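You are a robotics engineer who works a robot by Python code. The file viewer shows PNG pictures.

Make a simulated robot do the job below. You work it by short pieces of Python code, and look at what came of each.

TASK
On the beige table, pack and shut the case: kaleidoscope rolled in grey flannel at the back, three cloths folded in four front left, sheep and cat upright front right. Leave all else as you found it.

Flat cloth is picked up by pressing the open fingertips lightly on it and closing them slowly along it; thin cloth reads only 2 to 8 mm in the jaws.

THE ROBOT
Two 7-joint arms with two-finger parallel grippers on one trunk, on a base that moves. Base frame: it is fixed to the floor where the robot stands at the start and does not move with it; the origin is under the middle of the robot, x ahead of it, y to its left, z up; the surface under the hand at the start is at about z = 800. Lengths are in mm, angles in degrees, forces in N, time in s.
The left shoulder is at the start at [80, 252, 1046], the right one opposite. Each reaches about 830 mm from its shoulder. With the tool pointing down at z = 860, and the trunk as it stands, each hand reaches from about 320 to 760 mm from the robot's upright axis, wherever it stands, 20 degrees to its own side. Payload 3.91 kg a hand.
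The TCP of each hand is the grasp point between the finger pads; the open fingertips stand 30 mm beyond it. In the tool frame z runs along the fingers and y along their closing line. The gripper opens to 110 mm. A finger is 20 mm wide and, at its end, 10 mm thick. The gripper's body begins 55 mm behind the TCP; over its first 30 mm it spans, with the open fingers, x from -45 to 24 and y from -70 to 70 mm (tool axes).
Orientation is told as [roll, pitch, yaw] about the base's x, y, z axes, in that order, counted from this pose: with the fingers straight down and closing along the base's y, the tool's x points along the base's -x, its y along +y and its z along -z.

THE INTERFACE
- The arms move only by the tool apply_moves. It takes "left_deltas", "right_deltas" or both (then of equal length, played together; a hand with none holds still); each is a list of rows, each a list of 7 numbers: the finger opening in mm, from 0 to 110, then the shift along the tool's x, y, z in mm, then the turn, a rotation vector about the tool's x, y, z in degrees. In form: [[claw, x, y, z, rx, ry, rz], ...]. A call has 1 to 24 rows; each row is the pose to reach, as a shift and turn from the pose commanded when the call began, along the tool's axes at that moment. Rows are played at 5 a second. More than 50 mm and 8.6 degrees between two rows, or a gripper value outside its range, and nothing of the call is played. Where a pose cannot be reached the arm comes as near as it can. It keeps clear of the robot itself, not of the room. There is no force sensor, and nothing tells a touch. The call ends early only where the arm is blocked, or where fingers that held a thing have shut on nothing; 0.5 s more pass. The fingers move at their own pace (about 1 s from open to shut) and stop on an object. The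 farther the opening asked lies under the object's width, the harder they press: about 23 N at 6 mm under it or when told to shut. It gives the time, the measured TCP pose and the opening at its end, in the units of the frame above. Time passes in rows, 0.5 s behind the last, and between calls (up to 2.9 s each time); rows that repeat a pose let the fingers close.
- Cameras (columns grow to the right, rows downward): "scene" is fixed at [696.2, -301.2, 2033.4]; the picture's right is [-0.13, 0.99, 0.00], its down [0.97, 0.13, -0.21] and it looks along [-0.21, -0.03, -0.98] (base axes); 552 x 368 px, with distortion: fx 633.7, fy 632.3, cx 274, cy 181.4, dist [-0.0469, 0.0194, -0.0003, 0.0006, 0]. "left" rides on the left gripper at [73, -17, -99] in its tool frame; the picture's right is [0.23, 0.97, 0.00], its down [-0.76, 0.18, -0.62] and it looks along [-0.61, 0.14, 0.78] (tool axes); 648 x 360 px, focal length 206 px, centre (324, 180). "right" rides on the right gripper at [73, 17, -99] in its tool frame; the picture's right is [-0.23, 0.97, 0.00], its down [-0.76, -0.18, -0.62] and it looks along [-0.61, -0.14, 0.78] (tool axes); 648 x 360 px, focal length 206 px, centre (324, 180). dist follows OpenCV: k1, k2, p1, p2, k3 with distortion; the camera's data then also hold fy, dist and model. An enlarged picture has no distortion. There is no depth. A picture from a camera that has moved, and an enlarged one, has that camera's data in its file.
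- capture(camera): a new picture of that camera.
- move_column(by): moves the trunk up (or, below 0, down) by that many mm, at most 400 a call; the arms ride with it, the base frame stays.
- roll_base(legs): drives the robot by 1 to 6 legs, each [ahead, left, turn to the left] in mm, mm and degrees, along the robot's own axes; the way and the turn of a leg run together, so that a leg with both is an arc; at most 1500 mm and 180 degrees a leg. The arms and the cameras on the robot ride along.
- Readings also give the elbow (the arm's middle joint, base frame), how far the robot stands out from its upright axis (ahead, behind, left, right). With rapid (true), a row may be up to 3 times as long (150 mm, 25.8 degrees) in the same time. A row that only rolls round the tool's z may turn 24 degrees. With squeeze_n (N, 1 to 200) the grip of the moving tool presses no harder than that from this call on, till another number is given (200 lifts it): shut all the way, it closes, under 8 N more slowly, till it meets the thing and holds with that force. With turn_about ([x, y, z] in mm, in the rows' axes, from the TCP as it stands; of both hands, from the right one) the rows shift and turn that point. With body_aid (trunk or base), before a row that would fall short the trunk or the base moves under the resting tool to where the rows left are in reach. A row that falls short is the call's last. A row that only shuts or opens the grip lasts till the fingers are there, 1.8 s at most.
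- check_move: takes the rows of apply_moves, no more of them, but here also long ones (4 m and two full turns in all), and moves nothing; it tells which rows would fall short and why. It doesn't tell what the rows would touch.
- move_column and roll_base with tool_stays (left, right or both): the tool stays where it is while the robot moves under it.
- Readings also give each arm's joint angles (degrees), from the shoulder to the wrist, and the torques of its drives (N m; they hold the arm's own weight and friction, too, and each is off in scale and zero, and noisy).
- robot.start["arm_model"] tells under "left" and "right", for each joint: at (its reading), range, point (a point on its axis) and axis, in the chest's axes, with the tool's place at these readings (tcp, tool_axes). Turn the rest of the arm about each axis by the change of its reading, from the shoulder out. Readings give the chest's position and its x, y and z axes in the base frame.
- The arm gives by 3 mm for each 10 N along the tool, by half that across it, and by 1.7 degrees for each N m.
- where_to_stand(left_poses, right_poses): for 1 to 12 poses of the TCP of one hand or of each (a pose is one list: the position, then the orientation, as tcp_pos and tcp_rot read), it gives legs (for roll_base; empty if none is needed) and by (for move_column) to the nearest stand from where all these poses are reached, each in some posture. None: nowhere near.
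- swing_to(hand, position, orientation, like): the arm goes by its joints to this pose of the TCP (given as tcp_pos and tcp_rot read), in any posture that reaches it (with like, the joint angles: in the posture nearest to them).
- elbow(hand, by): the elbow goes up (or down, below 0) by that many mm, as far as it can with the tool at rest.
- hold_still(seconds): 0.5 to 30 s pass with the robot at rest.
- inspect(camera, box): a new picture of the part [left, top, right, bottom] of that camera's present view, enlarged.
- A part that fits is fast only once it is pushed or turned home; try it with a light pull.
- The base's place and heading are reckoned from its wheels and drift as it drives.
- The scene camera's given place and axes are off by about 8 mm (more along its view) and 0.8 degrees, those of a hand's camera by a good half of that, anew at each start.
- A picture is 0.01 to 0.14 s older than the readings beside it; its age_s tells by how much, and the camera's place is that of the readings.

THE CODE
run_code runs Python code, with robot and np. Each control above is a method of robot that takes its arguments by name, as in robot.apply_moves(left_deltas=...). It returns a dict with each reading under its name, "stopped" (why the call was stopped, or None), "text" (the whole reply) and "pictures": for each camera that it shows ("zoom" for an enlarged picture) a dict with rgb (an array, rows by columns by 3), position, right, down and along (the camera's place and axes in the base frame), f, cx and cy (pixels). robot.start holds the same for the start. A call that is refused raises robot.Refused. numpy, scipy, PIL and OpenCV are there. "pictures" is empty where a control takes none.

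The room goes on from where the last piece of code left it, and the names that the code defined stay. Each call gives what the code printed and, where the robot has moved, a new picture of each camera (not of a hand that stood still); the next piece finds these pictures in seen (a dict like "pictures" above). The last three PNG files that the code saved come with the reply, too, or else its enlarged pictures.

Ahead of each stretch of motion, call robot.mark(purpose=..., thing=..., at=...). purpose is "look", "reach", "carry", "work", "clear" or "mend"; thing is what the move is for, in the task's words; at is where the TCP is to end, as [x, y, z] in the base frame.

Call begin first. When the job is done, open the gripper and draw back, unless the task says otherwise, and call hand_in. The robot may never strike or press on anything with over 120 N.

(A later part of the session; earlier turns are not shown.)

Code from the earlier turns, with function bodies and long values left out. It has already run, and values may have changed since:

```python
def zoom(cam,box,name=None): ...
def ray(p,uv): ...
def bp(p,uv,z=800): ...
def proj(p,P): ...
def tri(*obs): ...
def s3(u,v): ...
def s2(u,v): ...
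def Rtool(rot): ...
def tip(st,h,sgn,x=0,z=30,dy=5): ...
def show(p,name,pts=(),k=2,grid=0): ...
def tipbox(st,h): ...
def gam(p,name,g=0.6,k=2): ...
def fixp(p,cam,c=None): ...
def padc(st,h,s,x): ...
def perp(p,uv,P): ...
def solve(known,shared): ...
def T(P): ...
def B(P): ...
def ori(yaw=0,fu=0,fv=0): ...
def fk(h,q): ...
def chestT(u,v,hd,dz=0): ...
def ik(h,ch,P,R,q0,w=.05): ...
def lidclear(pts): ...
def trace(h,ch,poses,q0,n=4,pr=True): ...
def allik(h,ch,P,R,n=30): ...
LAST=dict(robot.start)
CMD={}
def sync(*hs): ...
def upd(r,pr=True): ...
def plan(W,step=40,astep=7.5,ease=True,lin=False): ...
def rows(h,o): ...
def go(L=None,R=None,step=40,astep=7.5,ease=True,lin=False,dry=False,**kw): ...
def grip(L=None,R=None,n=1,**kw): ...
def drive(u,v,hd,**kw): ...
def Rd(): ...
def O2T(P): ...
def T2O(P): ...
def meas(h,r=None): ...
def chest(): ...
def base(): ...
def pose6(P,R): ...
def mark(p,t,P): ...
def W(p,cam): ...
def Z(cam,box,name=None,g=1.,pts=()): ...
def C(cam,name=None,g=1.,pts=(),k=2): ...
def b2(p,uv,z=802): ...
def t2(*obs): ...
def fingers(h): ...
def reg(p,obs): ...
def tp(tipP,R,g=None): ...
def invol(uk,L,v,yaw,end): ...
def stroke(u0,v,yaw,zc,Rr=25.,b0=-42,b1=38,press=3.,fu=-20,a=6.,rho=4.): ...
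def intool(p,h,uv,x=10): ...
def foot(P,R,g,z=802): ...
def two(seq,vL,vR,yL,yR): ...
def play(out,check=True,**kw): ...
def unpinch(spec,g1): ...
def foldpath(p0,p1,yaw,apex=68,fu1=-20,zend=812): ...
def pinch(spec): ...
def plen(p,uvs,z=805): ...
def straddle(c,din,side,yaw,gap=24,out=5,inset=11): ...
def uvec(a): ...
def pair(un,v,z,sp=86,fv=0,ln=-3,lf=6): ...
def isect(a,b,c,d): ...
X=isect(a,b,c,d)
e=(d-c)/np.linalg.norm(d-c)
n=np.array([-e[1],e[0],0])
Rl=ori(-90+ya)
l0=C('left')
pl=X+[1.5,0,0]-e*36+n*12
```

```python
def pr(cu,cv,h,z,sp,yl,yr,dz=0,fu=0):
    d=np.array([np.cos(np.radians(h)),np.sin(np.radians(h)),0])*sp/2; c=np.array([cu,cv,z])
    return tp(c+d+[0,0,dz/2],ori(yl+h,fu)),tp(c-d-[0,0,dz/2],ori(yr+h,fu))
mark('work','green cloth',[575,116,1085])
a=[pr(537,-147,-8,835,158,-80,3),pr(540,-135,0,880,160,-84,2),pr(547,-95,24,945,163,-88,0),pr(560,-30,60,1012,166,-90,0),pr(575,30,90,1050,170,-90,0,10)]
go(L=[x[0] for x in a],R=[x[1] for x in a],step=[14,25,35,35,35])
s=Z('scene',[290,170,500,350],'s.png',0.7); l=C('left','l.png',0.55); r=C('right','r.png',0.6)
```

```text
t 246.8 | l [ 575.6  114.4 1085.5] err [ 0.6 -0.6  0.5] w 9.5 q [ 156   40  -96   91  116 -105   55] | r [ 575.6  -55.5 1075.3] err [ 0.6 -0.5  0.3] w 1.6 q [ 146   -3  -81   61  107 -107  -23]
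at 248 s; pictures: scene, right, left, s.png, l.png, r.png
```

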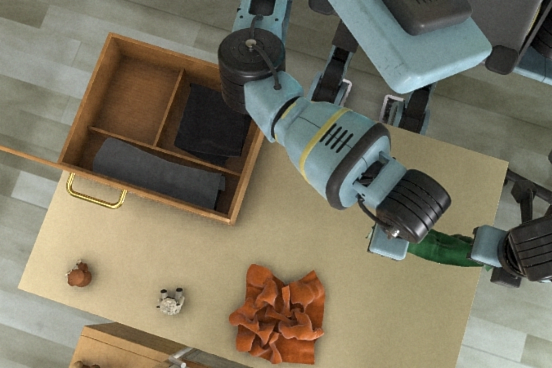

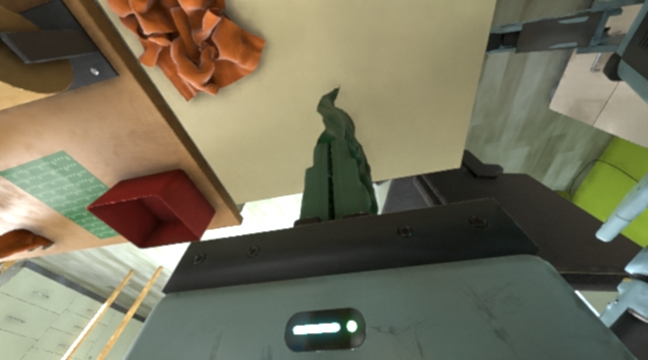

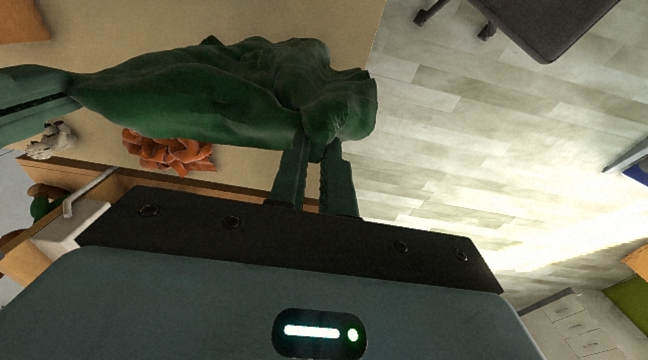

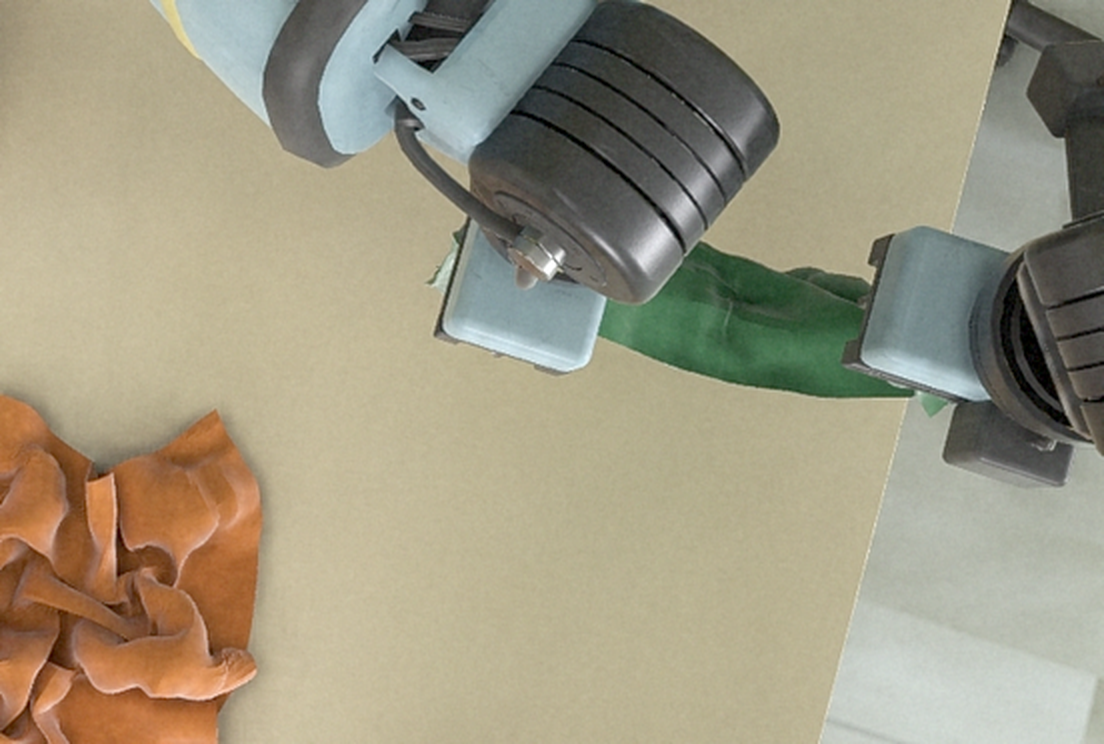

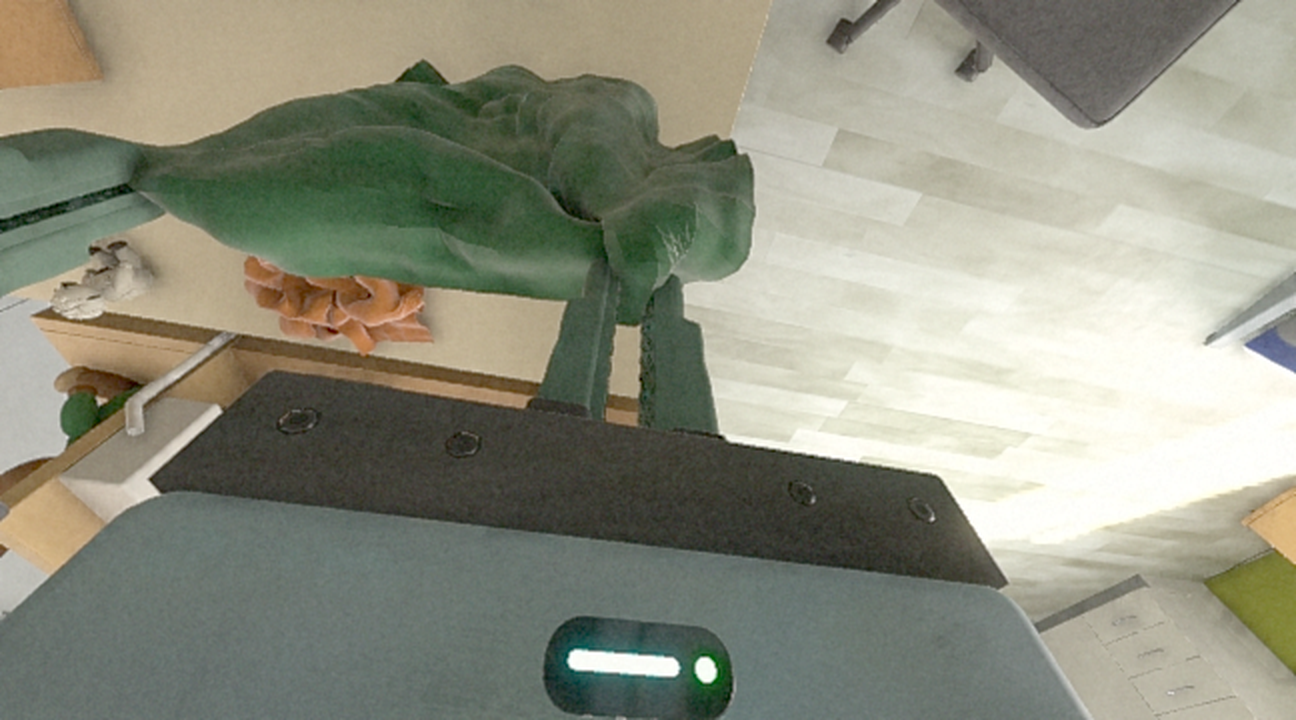

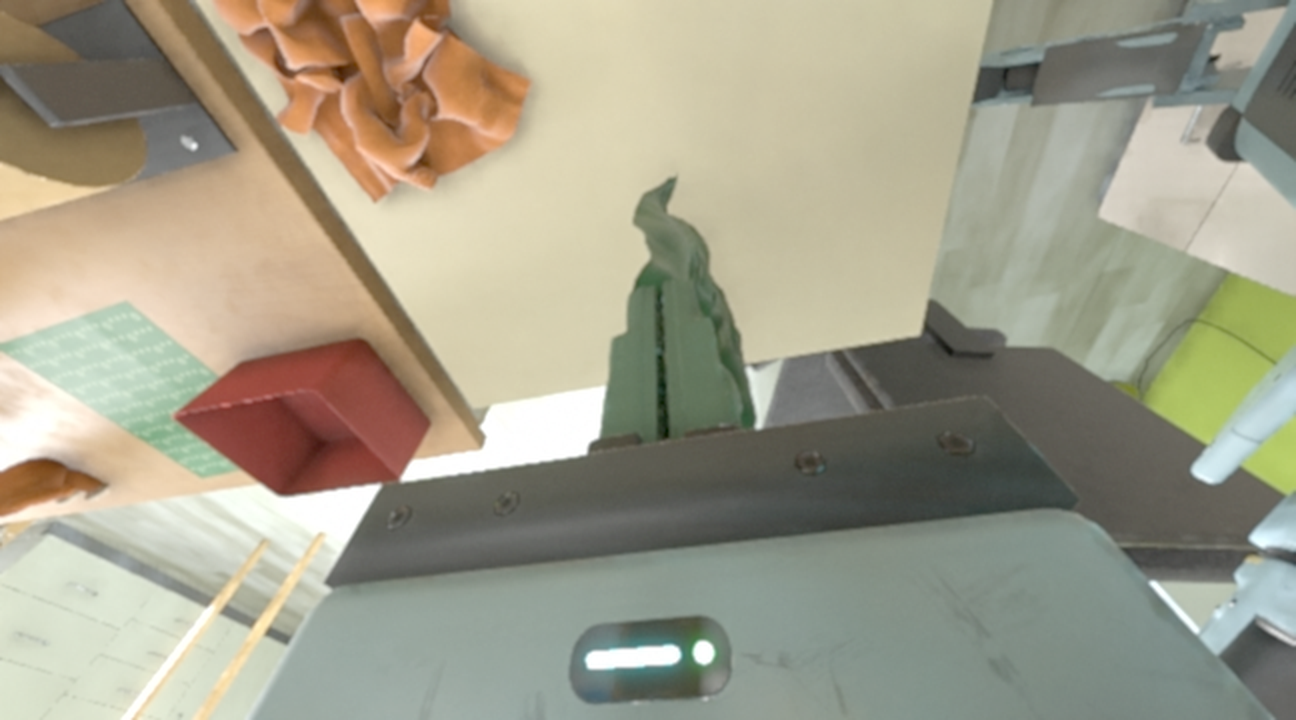

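```python
a=[pr(490,22,90,1052,172,-90,0,10,6),pr(395,15,90,1045,174,-90,0,10,16),pr(378,15,90,1026,175,-90,0,10,18),pr(405,15,90,1000,175,-90,0,10,16),pr(520,15,90,905,175,-90,0,6,9),pr(615,15,90,825,175,-90,0,2,3),pr(636,15,90,812,175,-90,0,0,0)]
o=go(L=[x[0] for x in a],R=[x[1] for x in a],step=[35,30,15,20,25,25,15],dry=True)
ch=chest()
q=trace('right',ch,[x[1][:2] for x in a],LAST['right_joint angles']); q=trace('left',ch,[x[0][:2] for x in a],LAST['left_joint angles'])
print(b2(r,(677,177),802), t2((r,(677,177)),(l,(422,61))))
```

```text
23 rows; every row is in reach
right [ 493.  -64. 1077.] err 0.0 [ 146.    3.  -77.   80.  116. -107.   -8.] elb [ 436. -347. 1170.] lid 190
right [ 403.  -72. 1069.] err 0.0 [ 144.    6.  -74.   94.  128. -104.    6.] elb [ 439. -367. 1161.] lid 202
right [ 387.  -72. 1050.] err 0.0 [ 142.    6.  -75.   99.  129. -101.    9.] elb [ 443. -370. 1149.] lid 201
right [ 413.  -72. 1024.] err 0.0 [ 139.    7.  -78.   97.  124. -101.    5.] elb [ 447. -372. 1136.] lid 189
right [525. -72. 932.] err 0.0 [132.   6. -87.  84. 107. -96. -12.] elb [ 458. -364. 1091.] lid 146
right [617. -72. 854.] err 0.0 [126.   0. -94.  66.  97. -89. -27.] elb [ 462. -333. 1053.] lid 119
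right [636. -72. 842.] err 0.0 [126.  -1. -95.  62.  94. -87. -29.] elb [ 461. -326. 1048.] lid 117
left [ 493.  108. 1087.] err 0.0 [ 160.   46.  -94.  105.  126. -106.   66.] elb [ 362.  362. 1187.] lid 434
left [ 403.  102. 1079.] err 0.0 [ 162.   49.  -93.  118.  140. -105.   77.] elb [ 345.  380. 1186.] lid 455
left [ 387.  102. 1060.] err 0.0 [ 161.   51.  -94.  122.  141. -103.   78.] elb [ 343.  387. 1178.] lid 457
left [ 413.  102. 1034.] err 0.0 [ 158.   51.  -96.  121.  135. -101.   75.] elb [ 352.  385. 1167.] lid 446
left [525. 102. 938.] err 0.0 [ 146.   46. -103.  109.  114.  -92.   63.] elb [ 391.  364. 1128.] lid 410
left [617. 102. 856.] err 0.0 [ 136.   39. -107.   94.  102.  -82.   54.] elb [ 425.  332. 1092.] lid 398
left [636. 102. 842.] err 0.0 [ 135.   38. -108.   91.   99.  -79.   53.] elb [ 430.  326. 1085.] lid 398
[559.5 -33.8 802. ] (array([556.4, -44.1, 838.1]), [3.6, 3.6])
at 248 s; pictures: scene
```

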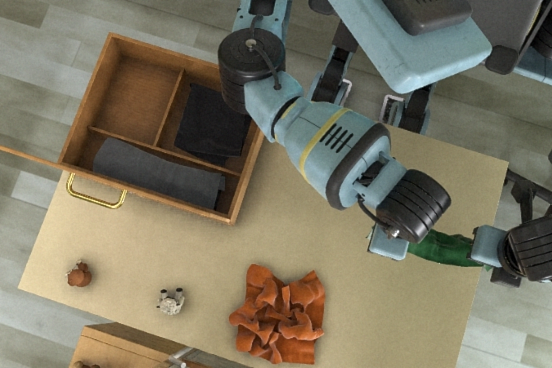

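```python
mark('work','green cloth',[636,102,842])
a[2]=pr(378,15,90,1020,175,-90,0,10,18); a[3]=pr(408,15,90,993,175,-90,0,10,16); a[4]=pr(520,15,90,900,175,-90,0,6,9)
go(L=[x[0] for x in a],R=[x[1] for x in a],step=[35,30,15,20,25,25,15])
s=Z('scene',[290,120,500,330],'s.png',0.7); l=C('left','l.png',0.55); r=C('right','r.png',0.6)
```

```text
t 254.1 | l [636.6 102.6 842.2] err [0.6 0.1 0.2] w 9.5 q [ 132   39 -104   91   97  -82   53] | r [635.4 -71.9 842. ] err [-0.6  0.6 -0. ] w 1.6 q [126  -1 -94  63  94 -87 -29]
at 254 s; pictures: scene, right, left, s.png, l.png, r.png
```

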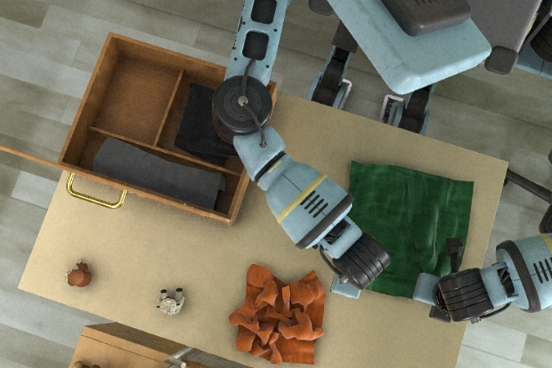

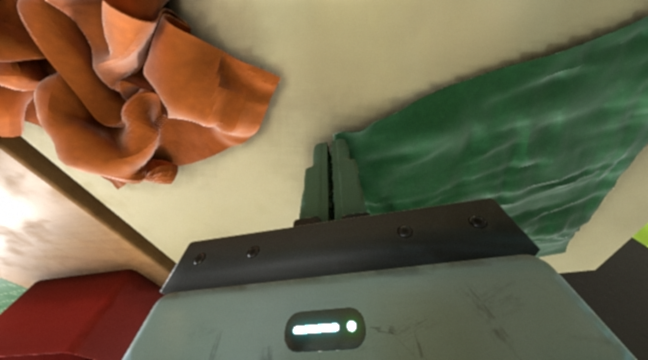

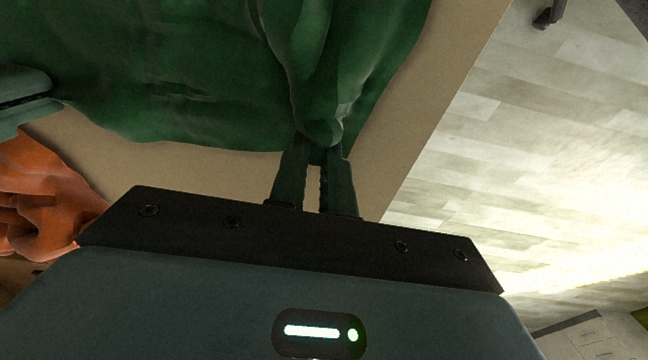

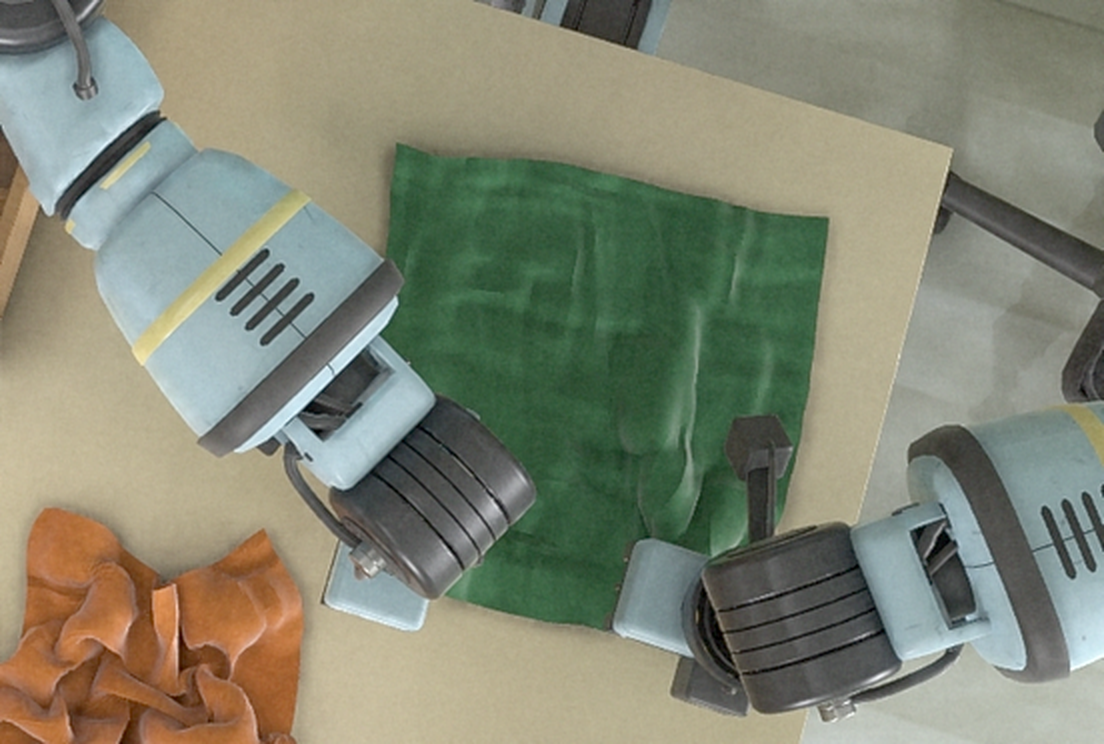

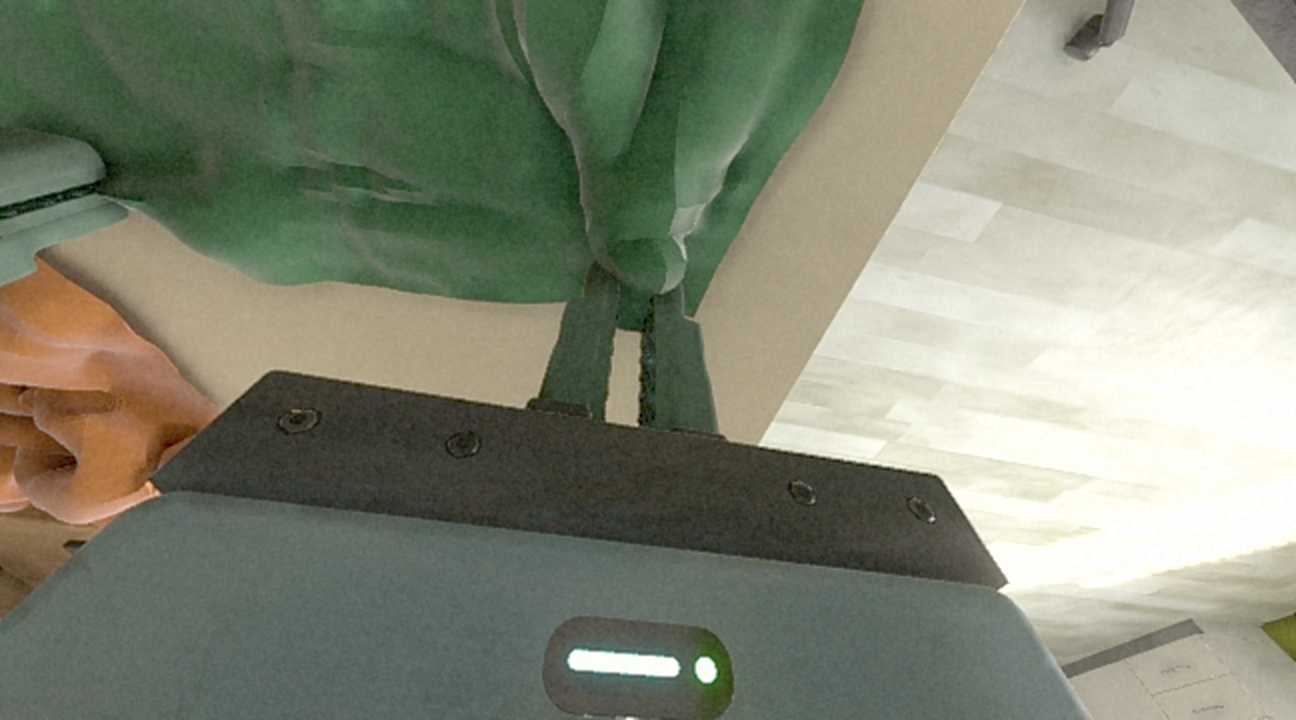

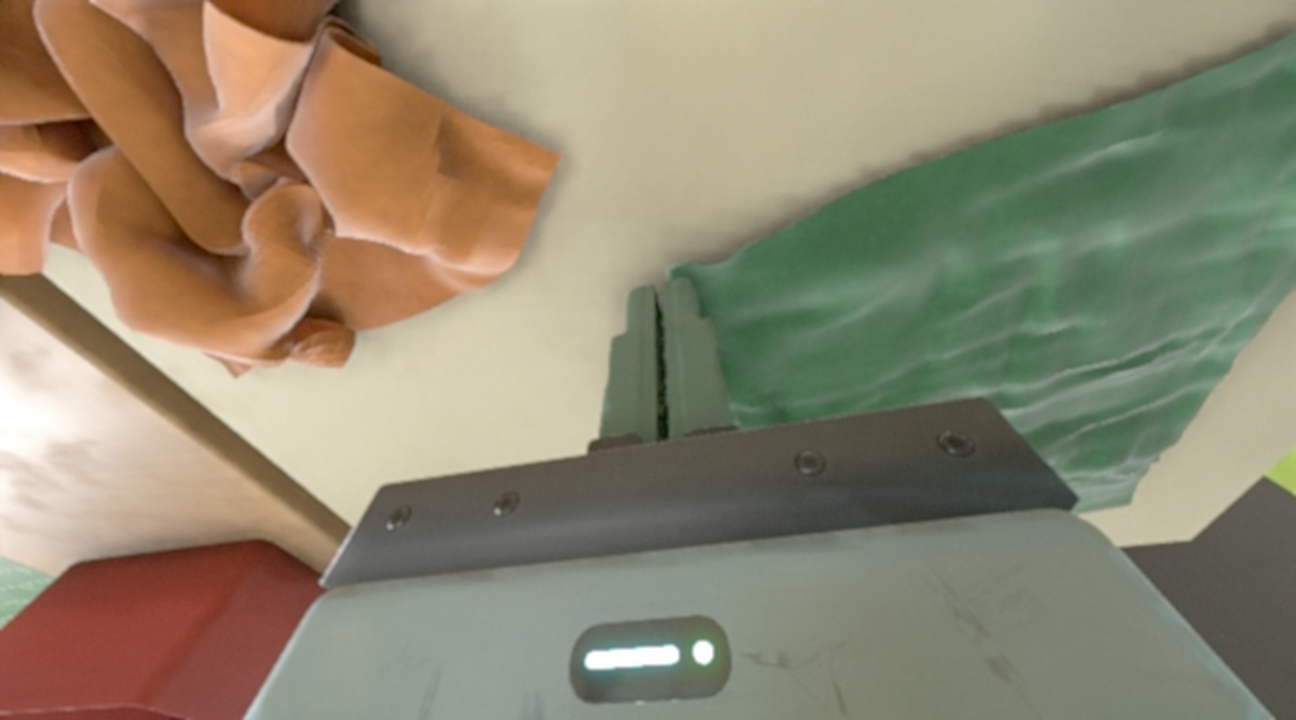

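```python
go(L=[tp([636,103,802],ori(0))],R=[tp([638,-72,805],ori(90))],step=6)
mark('clear','green cloth',[600,125,880])
PL,RL=CMD['left']; PR,RR=CMD['right']
play({'left':[(PL+[0,d,0],RL,g) for d,g in [(4,18),(9,28),(14,38),(19,48),(19,48)]],'right':[(PR+[d,0,0],RR,g) for d,g in [(5,13),(8,19),(11,25),(11,25),(11,25)]]})
go(L=[tp([636,122,825],ori(-5),48),tp([600,128,865],ori(-45),48)],R=[tp([649,-72,825],ori(90),25),tp([600,-92,865],ori(92),48)],step=[20,30])
s=Z('scene',[290,120,500,330],'s.png',0.7); l=C('left','l.png',0.55); r=C('right','r.png',0.6)
```

```text
t 254.8 | l [636.7 102.6 834. ] err [ 0.7 -0.4  2. ] w 9.5 q [ 132   39 -104   91   96  -81   53] | r [637.1 -71.4 835.6] err [-0.9  0.6  0.6] w 1.6 q [125  -1 -94  62  93 -87 -29]
t 256.2 | l [636.4 121.5 833.8] err [ 0.4 -0.5  1.8] w 47.2 q [ 131   41 -104   92   95  -81   52] | r [648.1 -71.4 835.1] err [-0.9  0.6  0.1] w 24.8 q [125  -3 -96  57  94 -86 -32]
t 258.3 | l [600.1 128.3 895.6] err [0.1 0.3 0.6] w 47.5 q [ 137   46 -100  100   99  -88   10] | r [600.  -91.9 895. ] err [0.  0.1 0. ] w 47.8 q [130   6 -91  77  97 -91 -24]
at 258 s; pictures: scene, right, left, s.png, l.png, r.png
```

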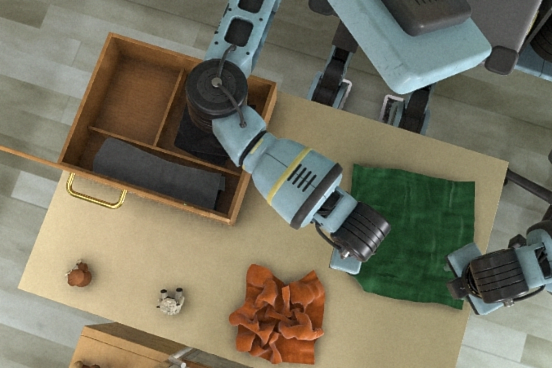

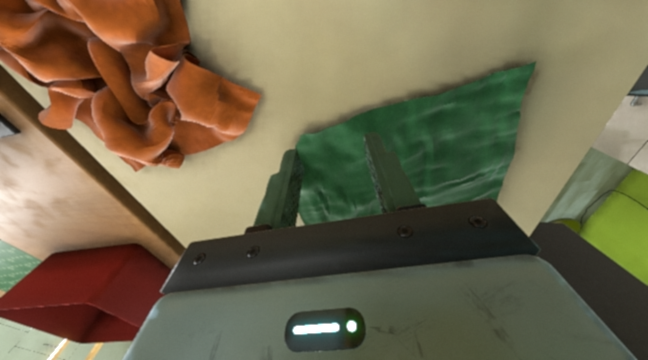

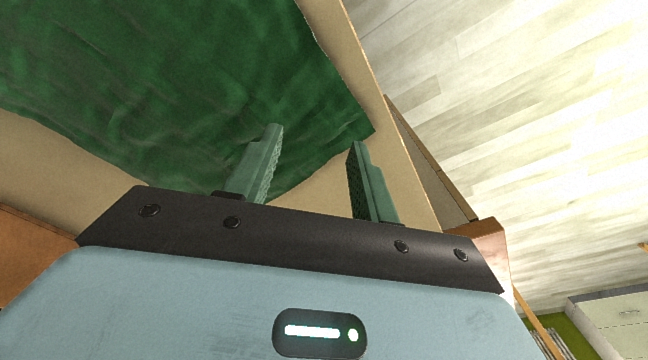

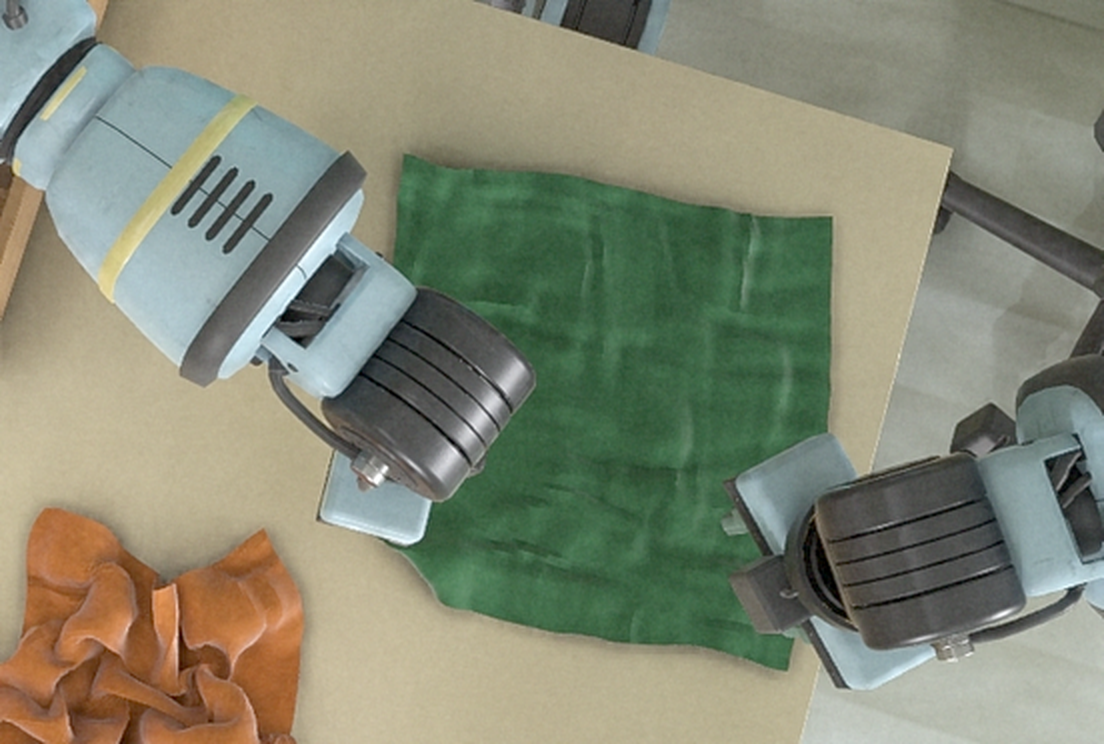

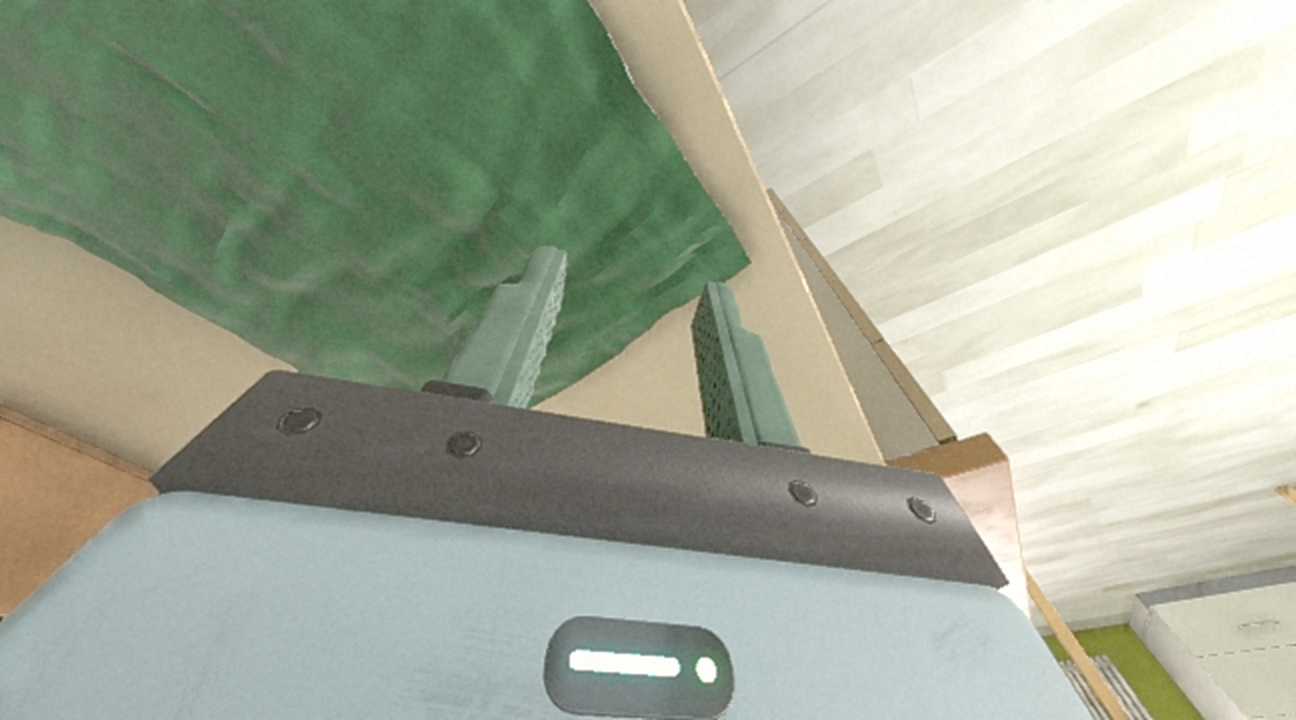

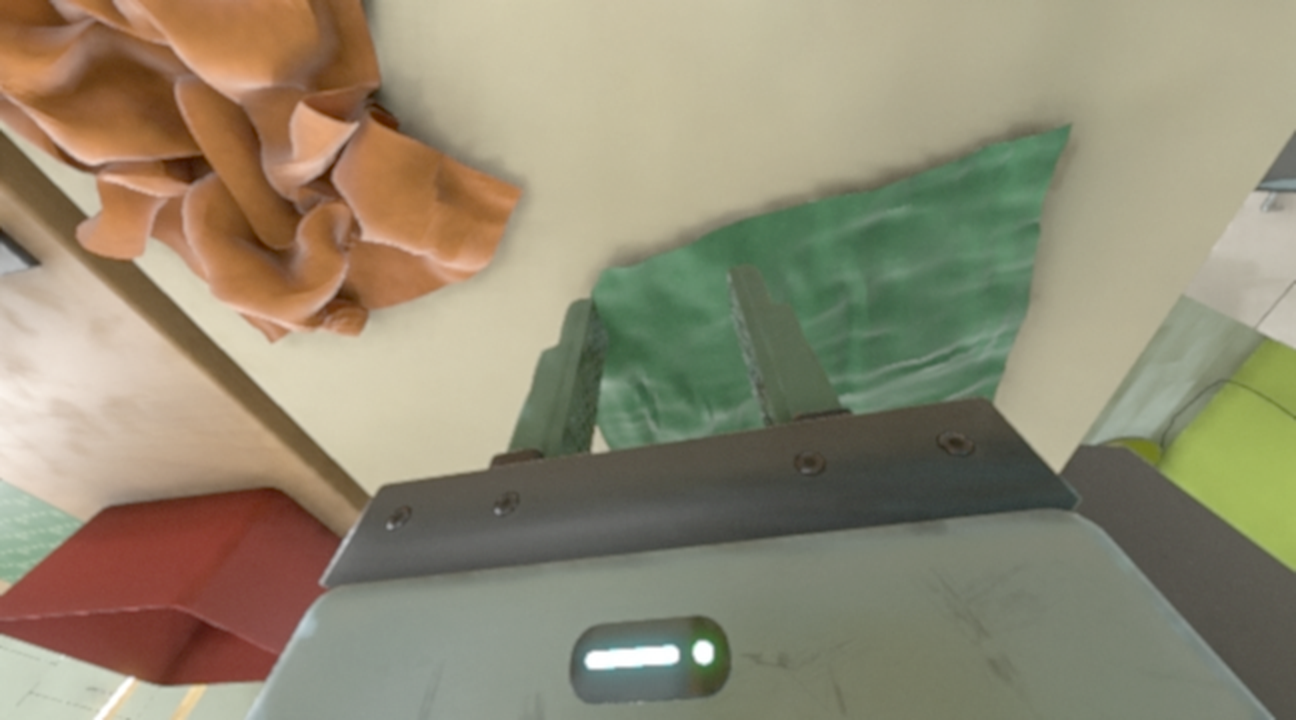

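```python
for n,uv in dict(NR=(404,153),NL=(833,217),FL=(787,671),F1=(440,603),F2=(400,548),Fm=(620,643),Nm=(600,181),Lm=(830,430),Rm=(395,260)).items(): print(n,b2(s,uv,803).round(0))
for n,uv in dict(NR=(1071,124),c=(607,267),m=(830,197),m2=(740,220)).items(): print('r',n,b2(r,uv,803).round(0))
for n,uv in dict(FL=(750,262),e=(630,72)).items(): print('l',n,b2(l,uv,803).round(0))
rz=Z('right',[270,100,370,190],'r.png',0.55)
```

```text
NR [ 430. -111.  803.]
NL [390. 129. 803.]
FL [641. 169. 803.]
F1 [664. -20. 803.]
F2 [643. -49. 803.]
Fm [654.  79. 803.]
Nm [411.  -1. 803.]
Lm [507. 158. 803.]
Rm [490. -98. 803.]
r NR [ 425. -109.  803.]
r c [628. -82. 803.]
r m [520. -97. 803.]
r m2 [561. -94. 803.]
l FL [645. 165. 803.]
l e [549. 158. 803.]
at 258 s; pictures: r.png
```

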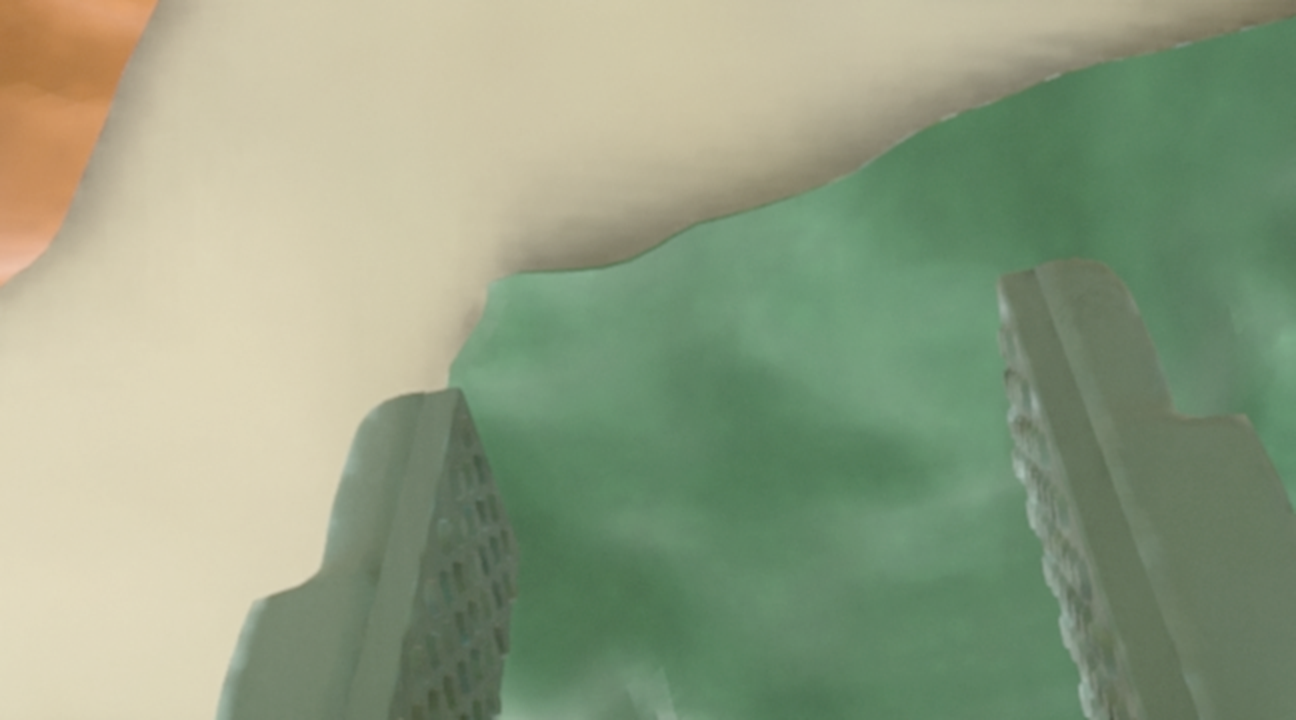

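```python
pL=np.array([518,143,800.5]); pR=np.array([549,-82,800.5]); RL_=ori(-90+8); RR_=ori(90+8)
mark('reach','green cloth',pL+[0,0,30])
go(L=[tp([545,140,850],ori(-70),48),tp(pL+[0,0,22],RL_,48)],R=[tp([565,-86,850],ori(96),48),tp(pR+[0,0,22],RR_,48)],step=[30,20])
fp=foot(pL,RL_,48)+foot(pR,RR_,48)
l=C('left','l.png',0.55,fp); r=C('right','r.png',0.6,fp)
```

```text
t 260.1 | l [517.6 143.3 852.7] err [-0.4  0.3  0.2] w 47.5 q [ 134   57 -101  120   93  -85  -17] | r [548.7 -81.9 852.4] err [-0.3  0.1 -0.1] w 47.8 q [128   8 -94  89  94 -86 -19]
at 260 s; pictures: scene, right, left, l.png, r.png
```

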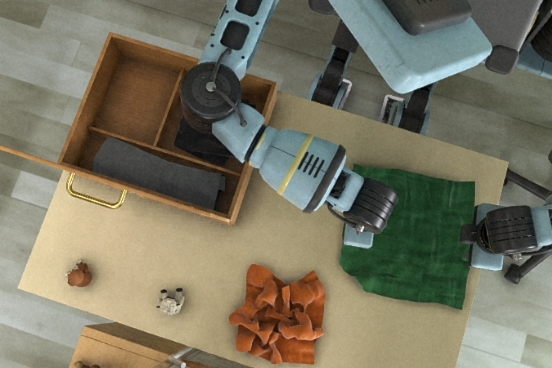

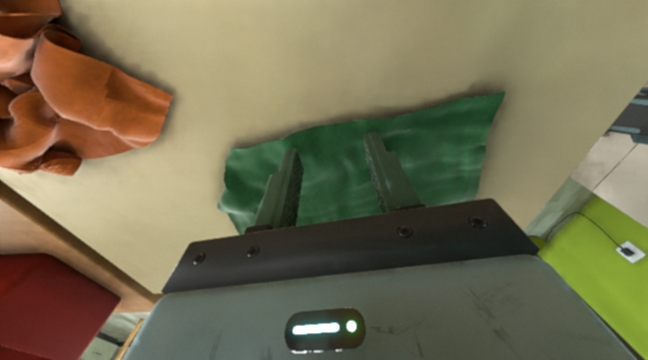

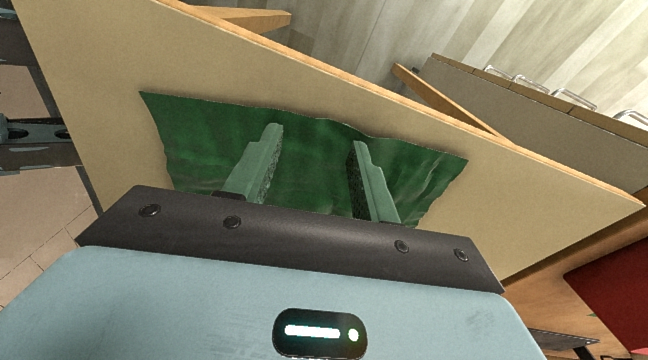

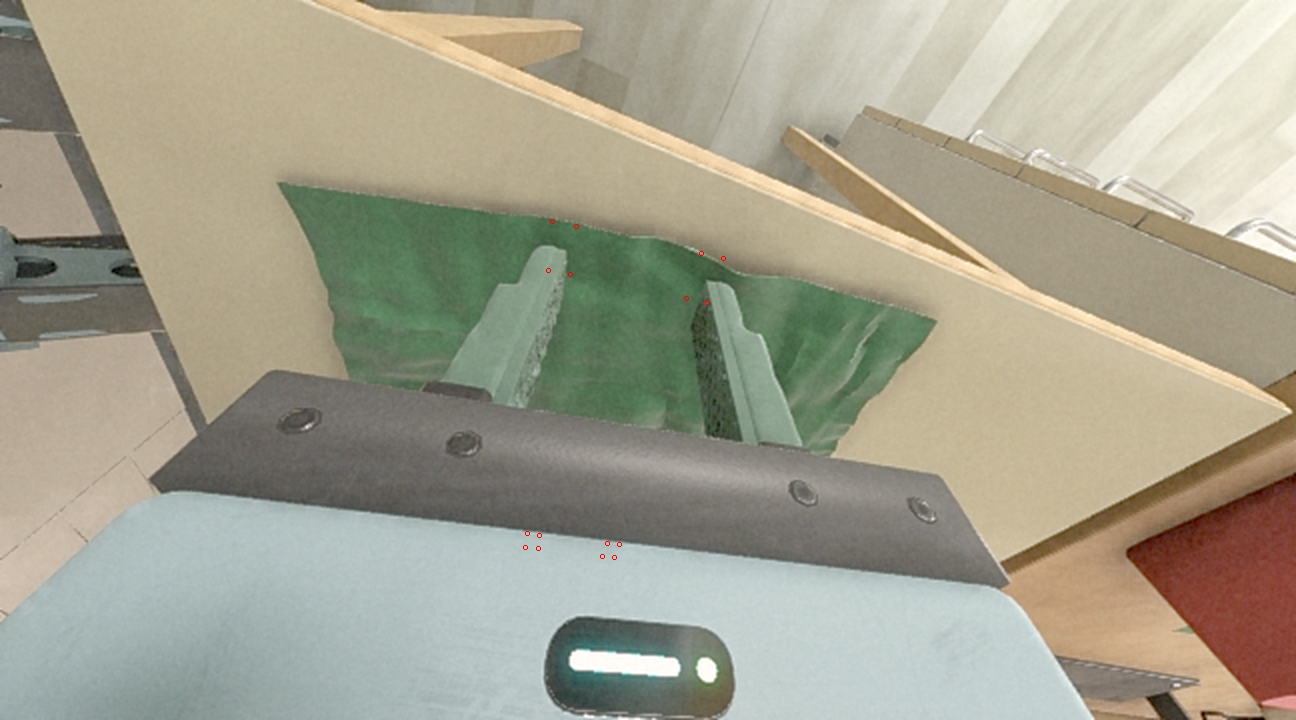

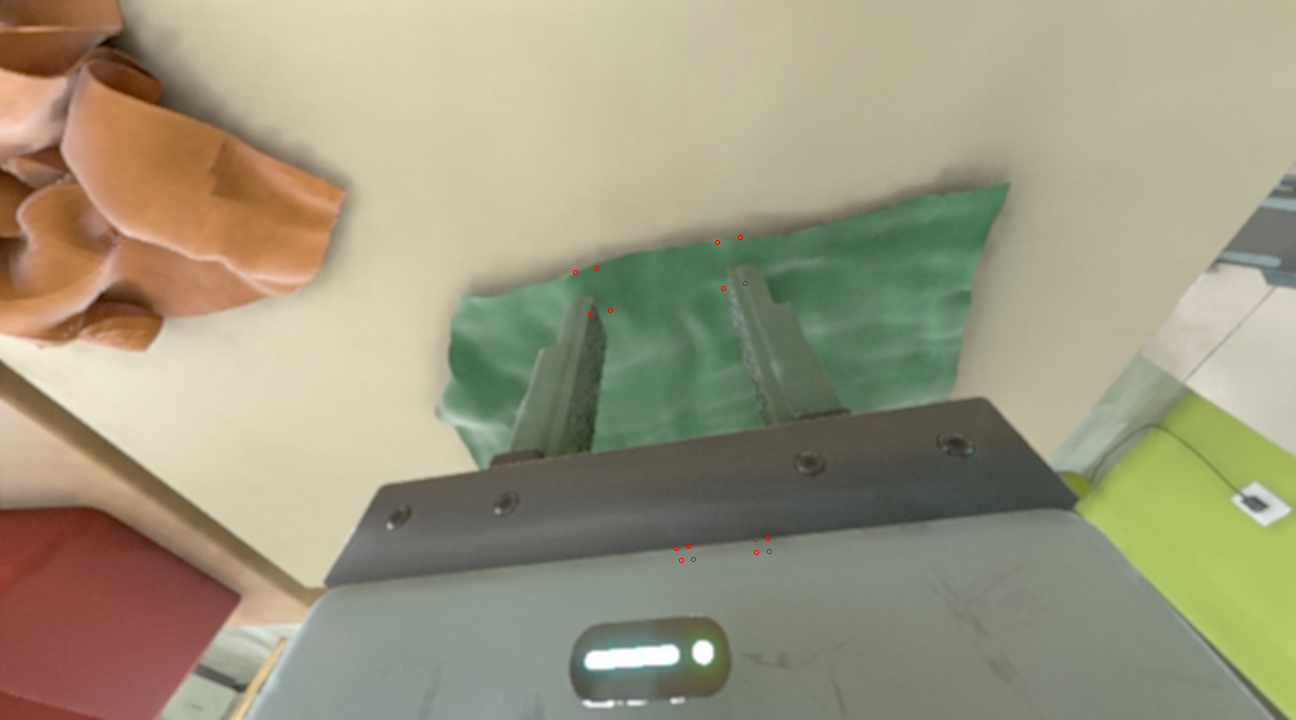

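```python
pL=pL+[0,-2,0]; pR=pR+[0,2,0]
go(L=[tp(pL+[0,0,8],RL_),tp(pL,RL_)],R=[tp(pR+[0,0,8],RR_),tp(pR,RR_)],step=[14,6])
mark('work','green cloth',[480,135,975])
pinch({'left':[0,0,0],'right':[0,0,0]})
def held(*hs): return all(LAST[h+'_gripper_width']>1.3 for h in hs)
if held('left','right'):
    a=[pr(531,30,98,825,223,-180,0),pr(505,27,95,880,224,-180,0),pr(478,24,90,940,225,-180,0)]
    go(L=[x[0] for x in a],R=[x[1] for x in a],step=[14,22,25])
l=Z('left',[260,50,390,160],'l.png',0.55); r=Z('right',[265,55,395,165],'r.png',0.55); s=Z('scene',[310,150,500,300],'s.png',0.7)
```

```text
t 261.0 | l [518.  141.3 832.7] err [0.  0.3 2.2] w 47.5 q [ 131   56 -102  120   91  -83  -17] | r [548.6 -79.5 834.4] err [-0.4  0.5  3.9] w 47.8 q [126   7 -95  89  92 -85 -19]
t 269.8 | l [517.7 140.7 832.7] err [-0.3 -0.3  2.2] w 2.4 q [ 131   56 -102  120   90  -83  -16] | r [548.9 -78.9 834.3] err [-0.1  1.1  3.8] w 10.0 q [126   7 -95  88  92 -85 -19]
t 272.1 | l [478.  136.7 970.7] err [0.  0.2 0.7] w 2.4 q [146  58 -93 124 109 -97 -20] | r [477.4 -88.4 969.8] err [-0.6  0.1 -0.2] w 9.7 q [138  11 -85 101 106 -95   0]
at 273 s; pictures: scene, right, left, l.png, r.png, s.png
```

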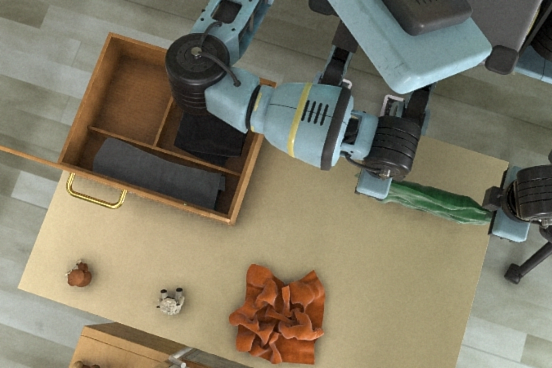

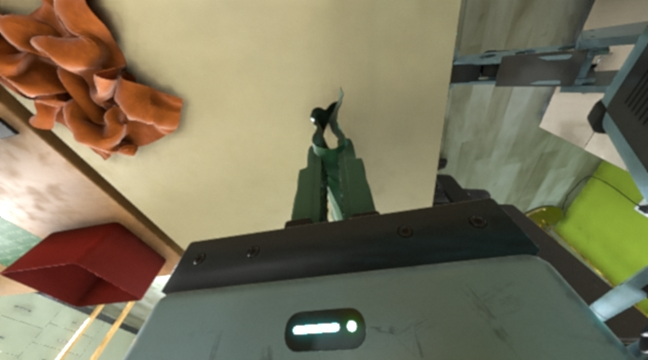

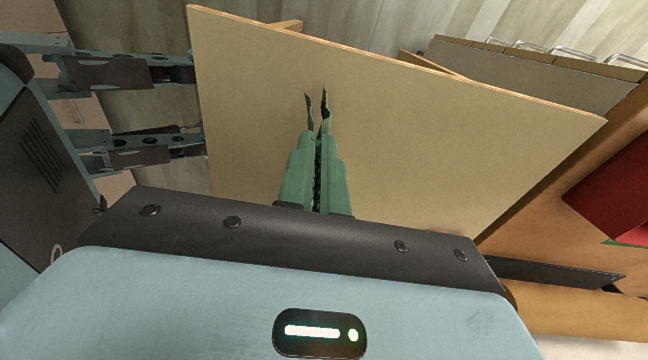

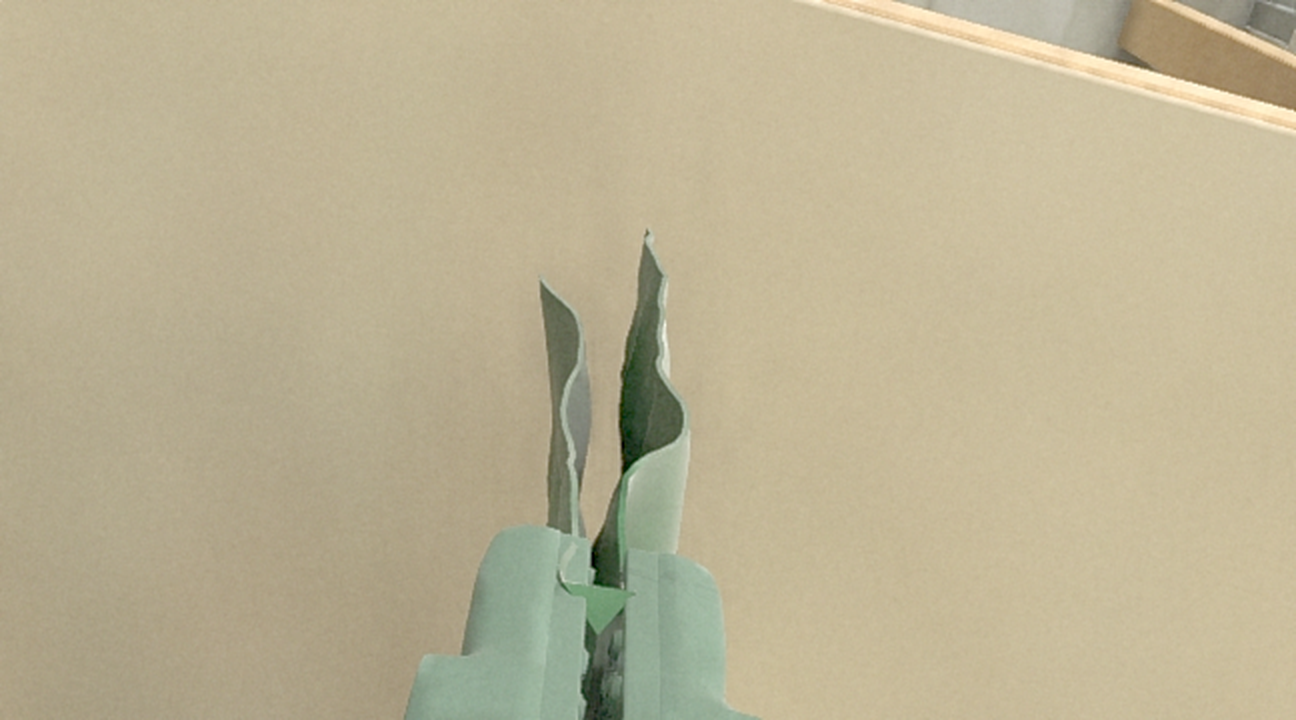

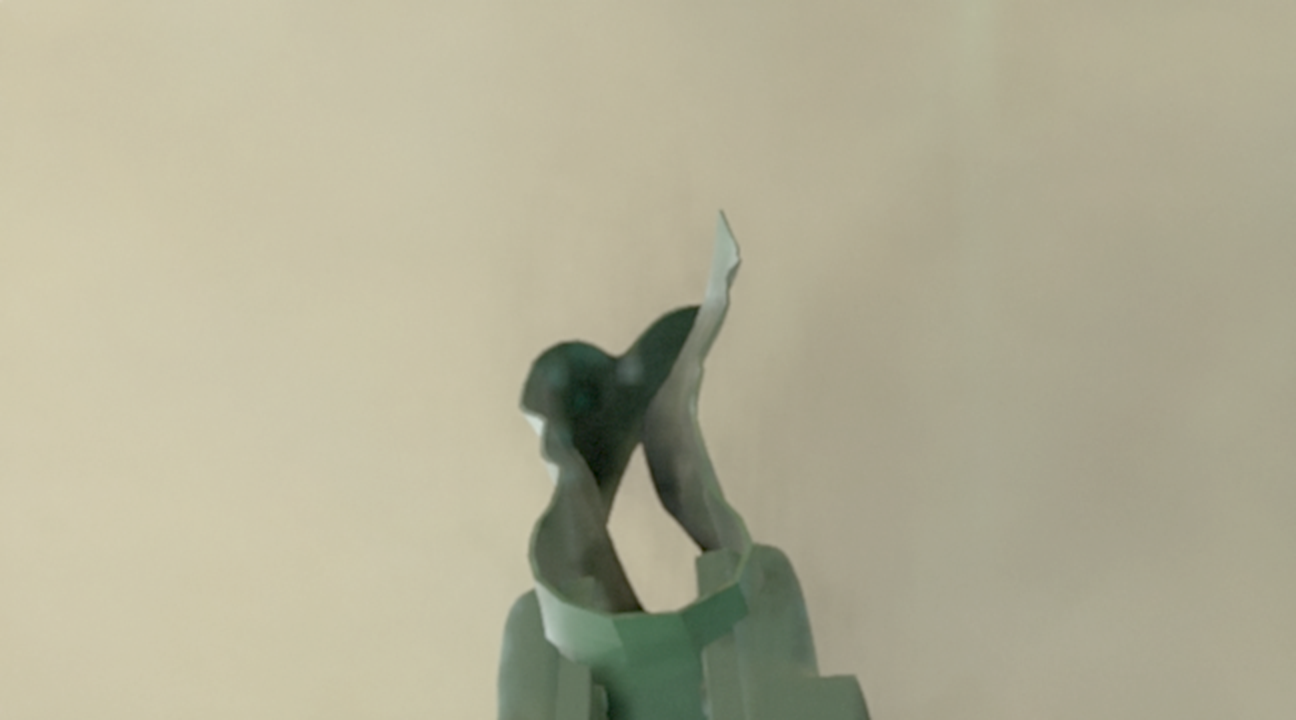

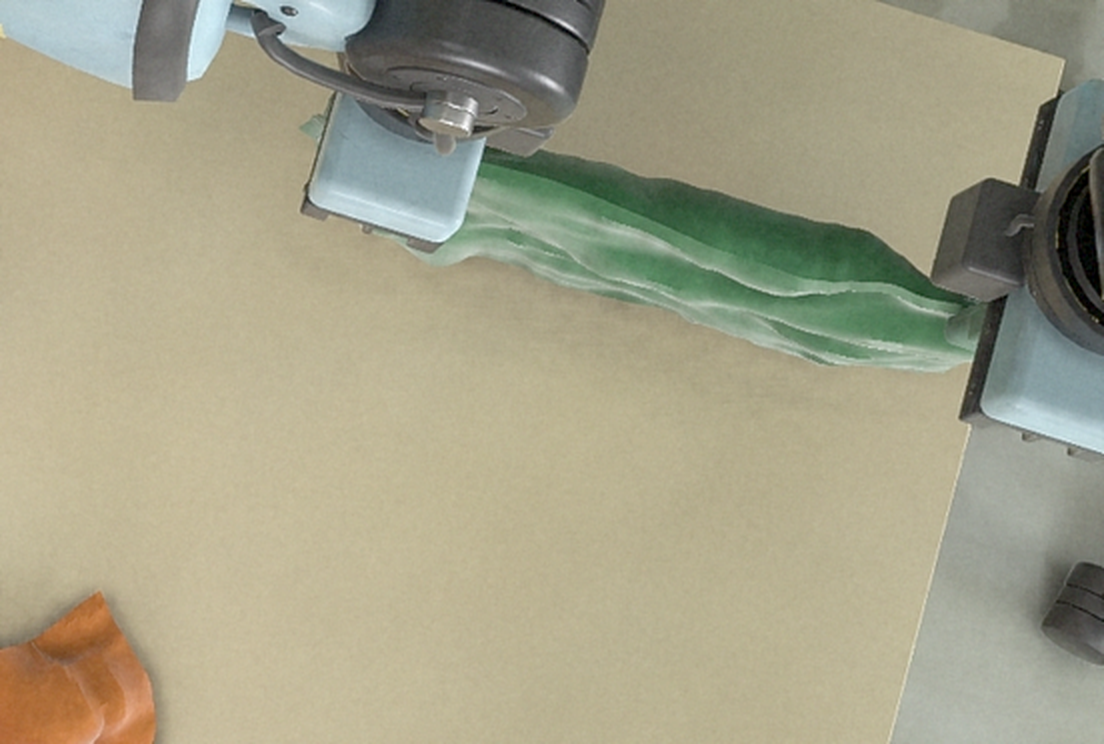

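```python
mark('work','green cloth',[600,130,840])
a=[pr(462,18,90,918,225,-180,0),pr(472,15,90,900,225,-180,0),pr(515,12,90,884,225,-180,0,0,3)]
go(L=[x[0] for x in a],R=[x[1] for x in a],step=[20,14,14])
l=Z('left',[230,50,400,170],'l.png',0.55); r=Z('right',[275,65,445,185],'r.png',0.55)
```

```text
t 275.2 | l [516.9 124.4 914.5] err [ 0.3 -0.1  0.5] w 2.4 q [139  53 -97 117 103 -92 -24] | r [ 515.5 -100.2  913.6] err [-1.1  0.3 -0.4] w 9.7 q [133  12 -89  96 102 -92  -7]
at 275 s; pictures: scene, right, left, l.png, r.png
```

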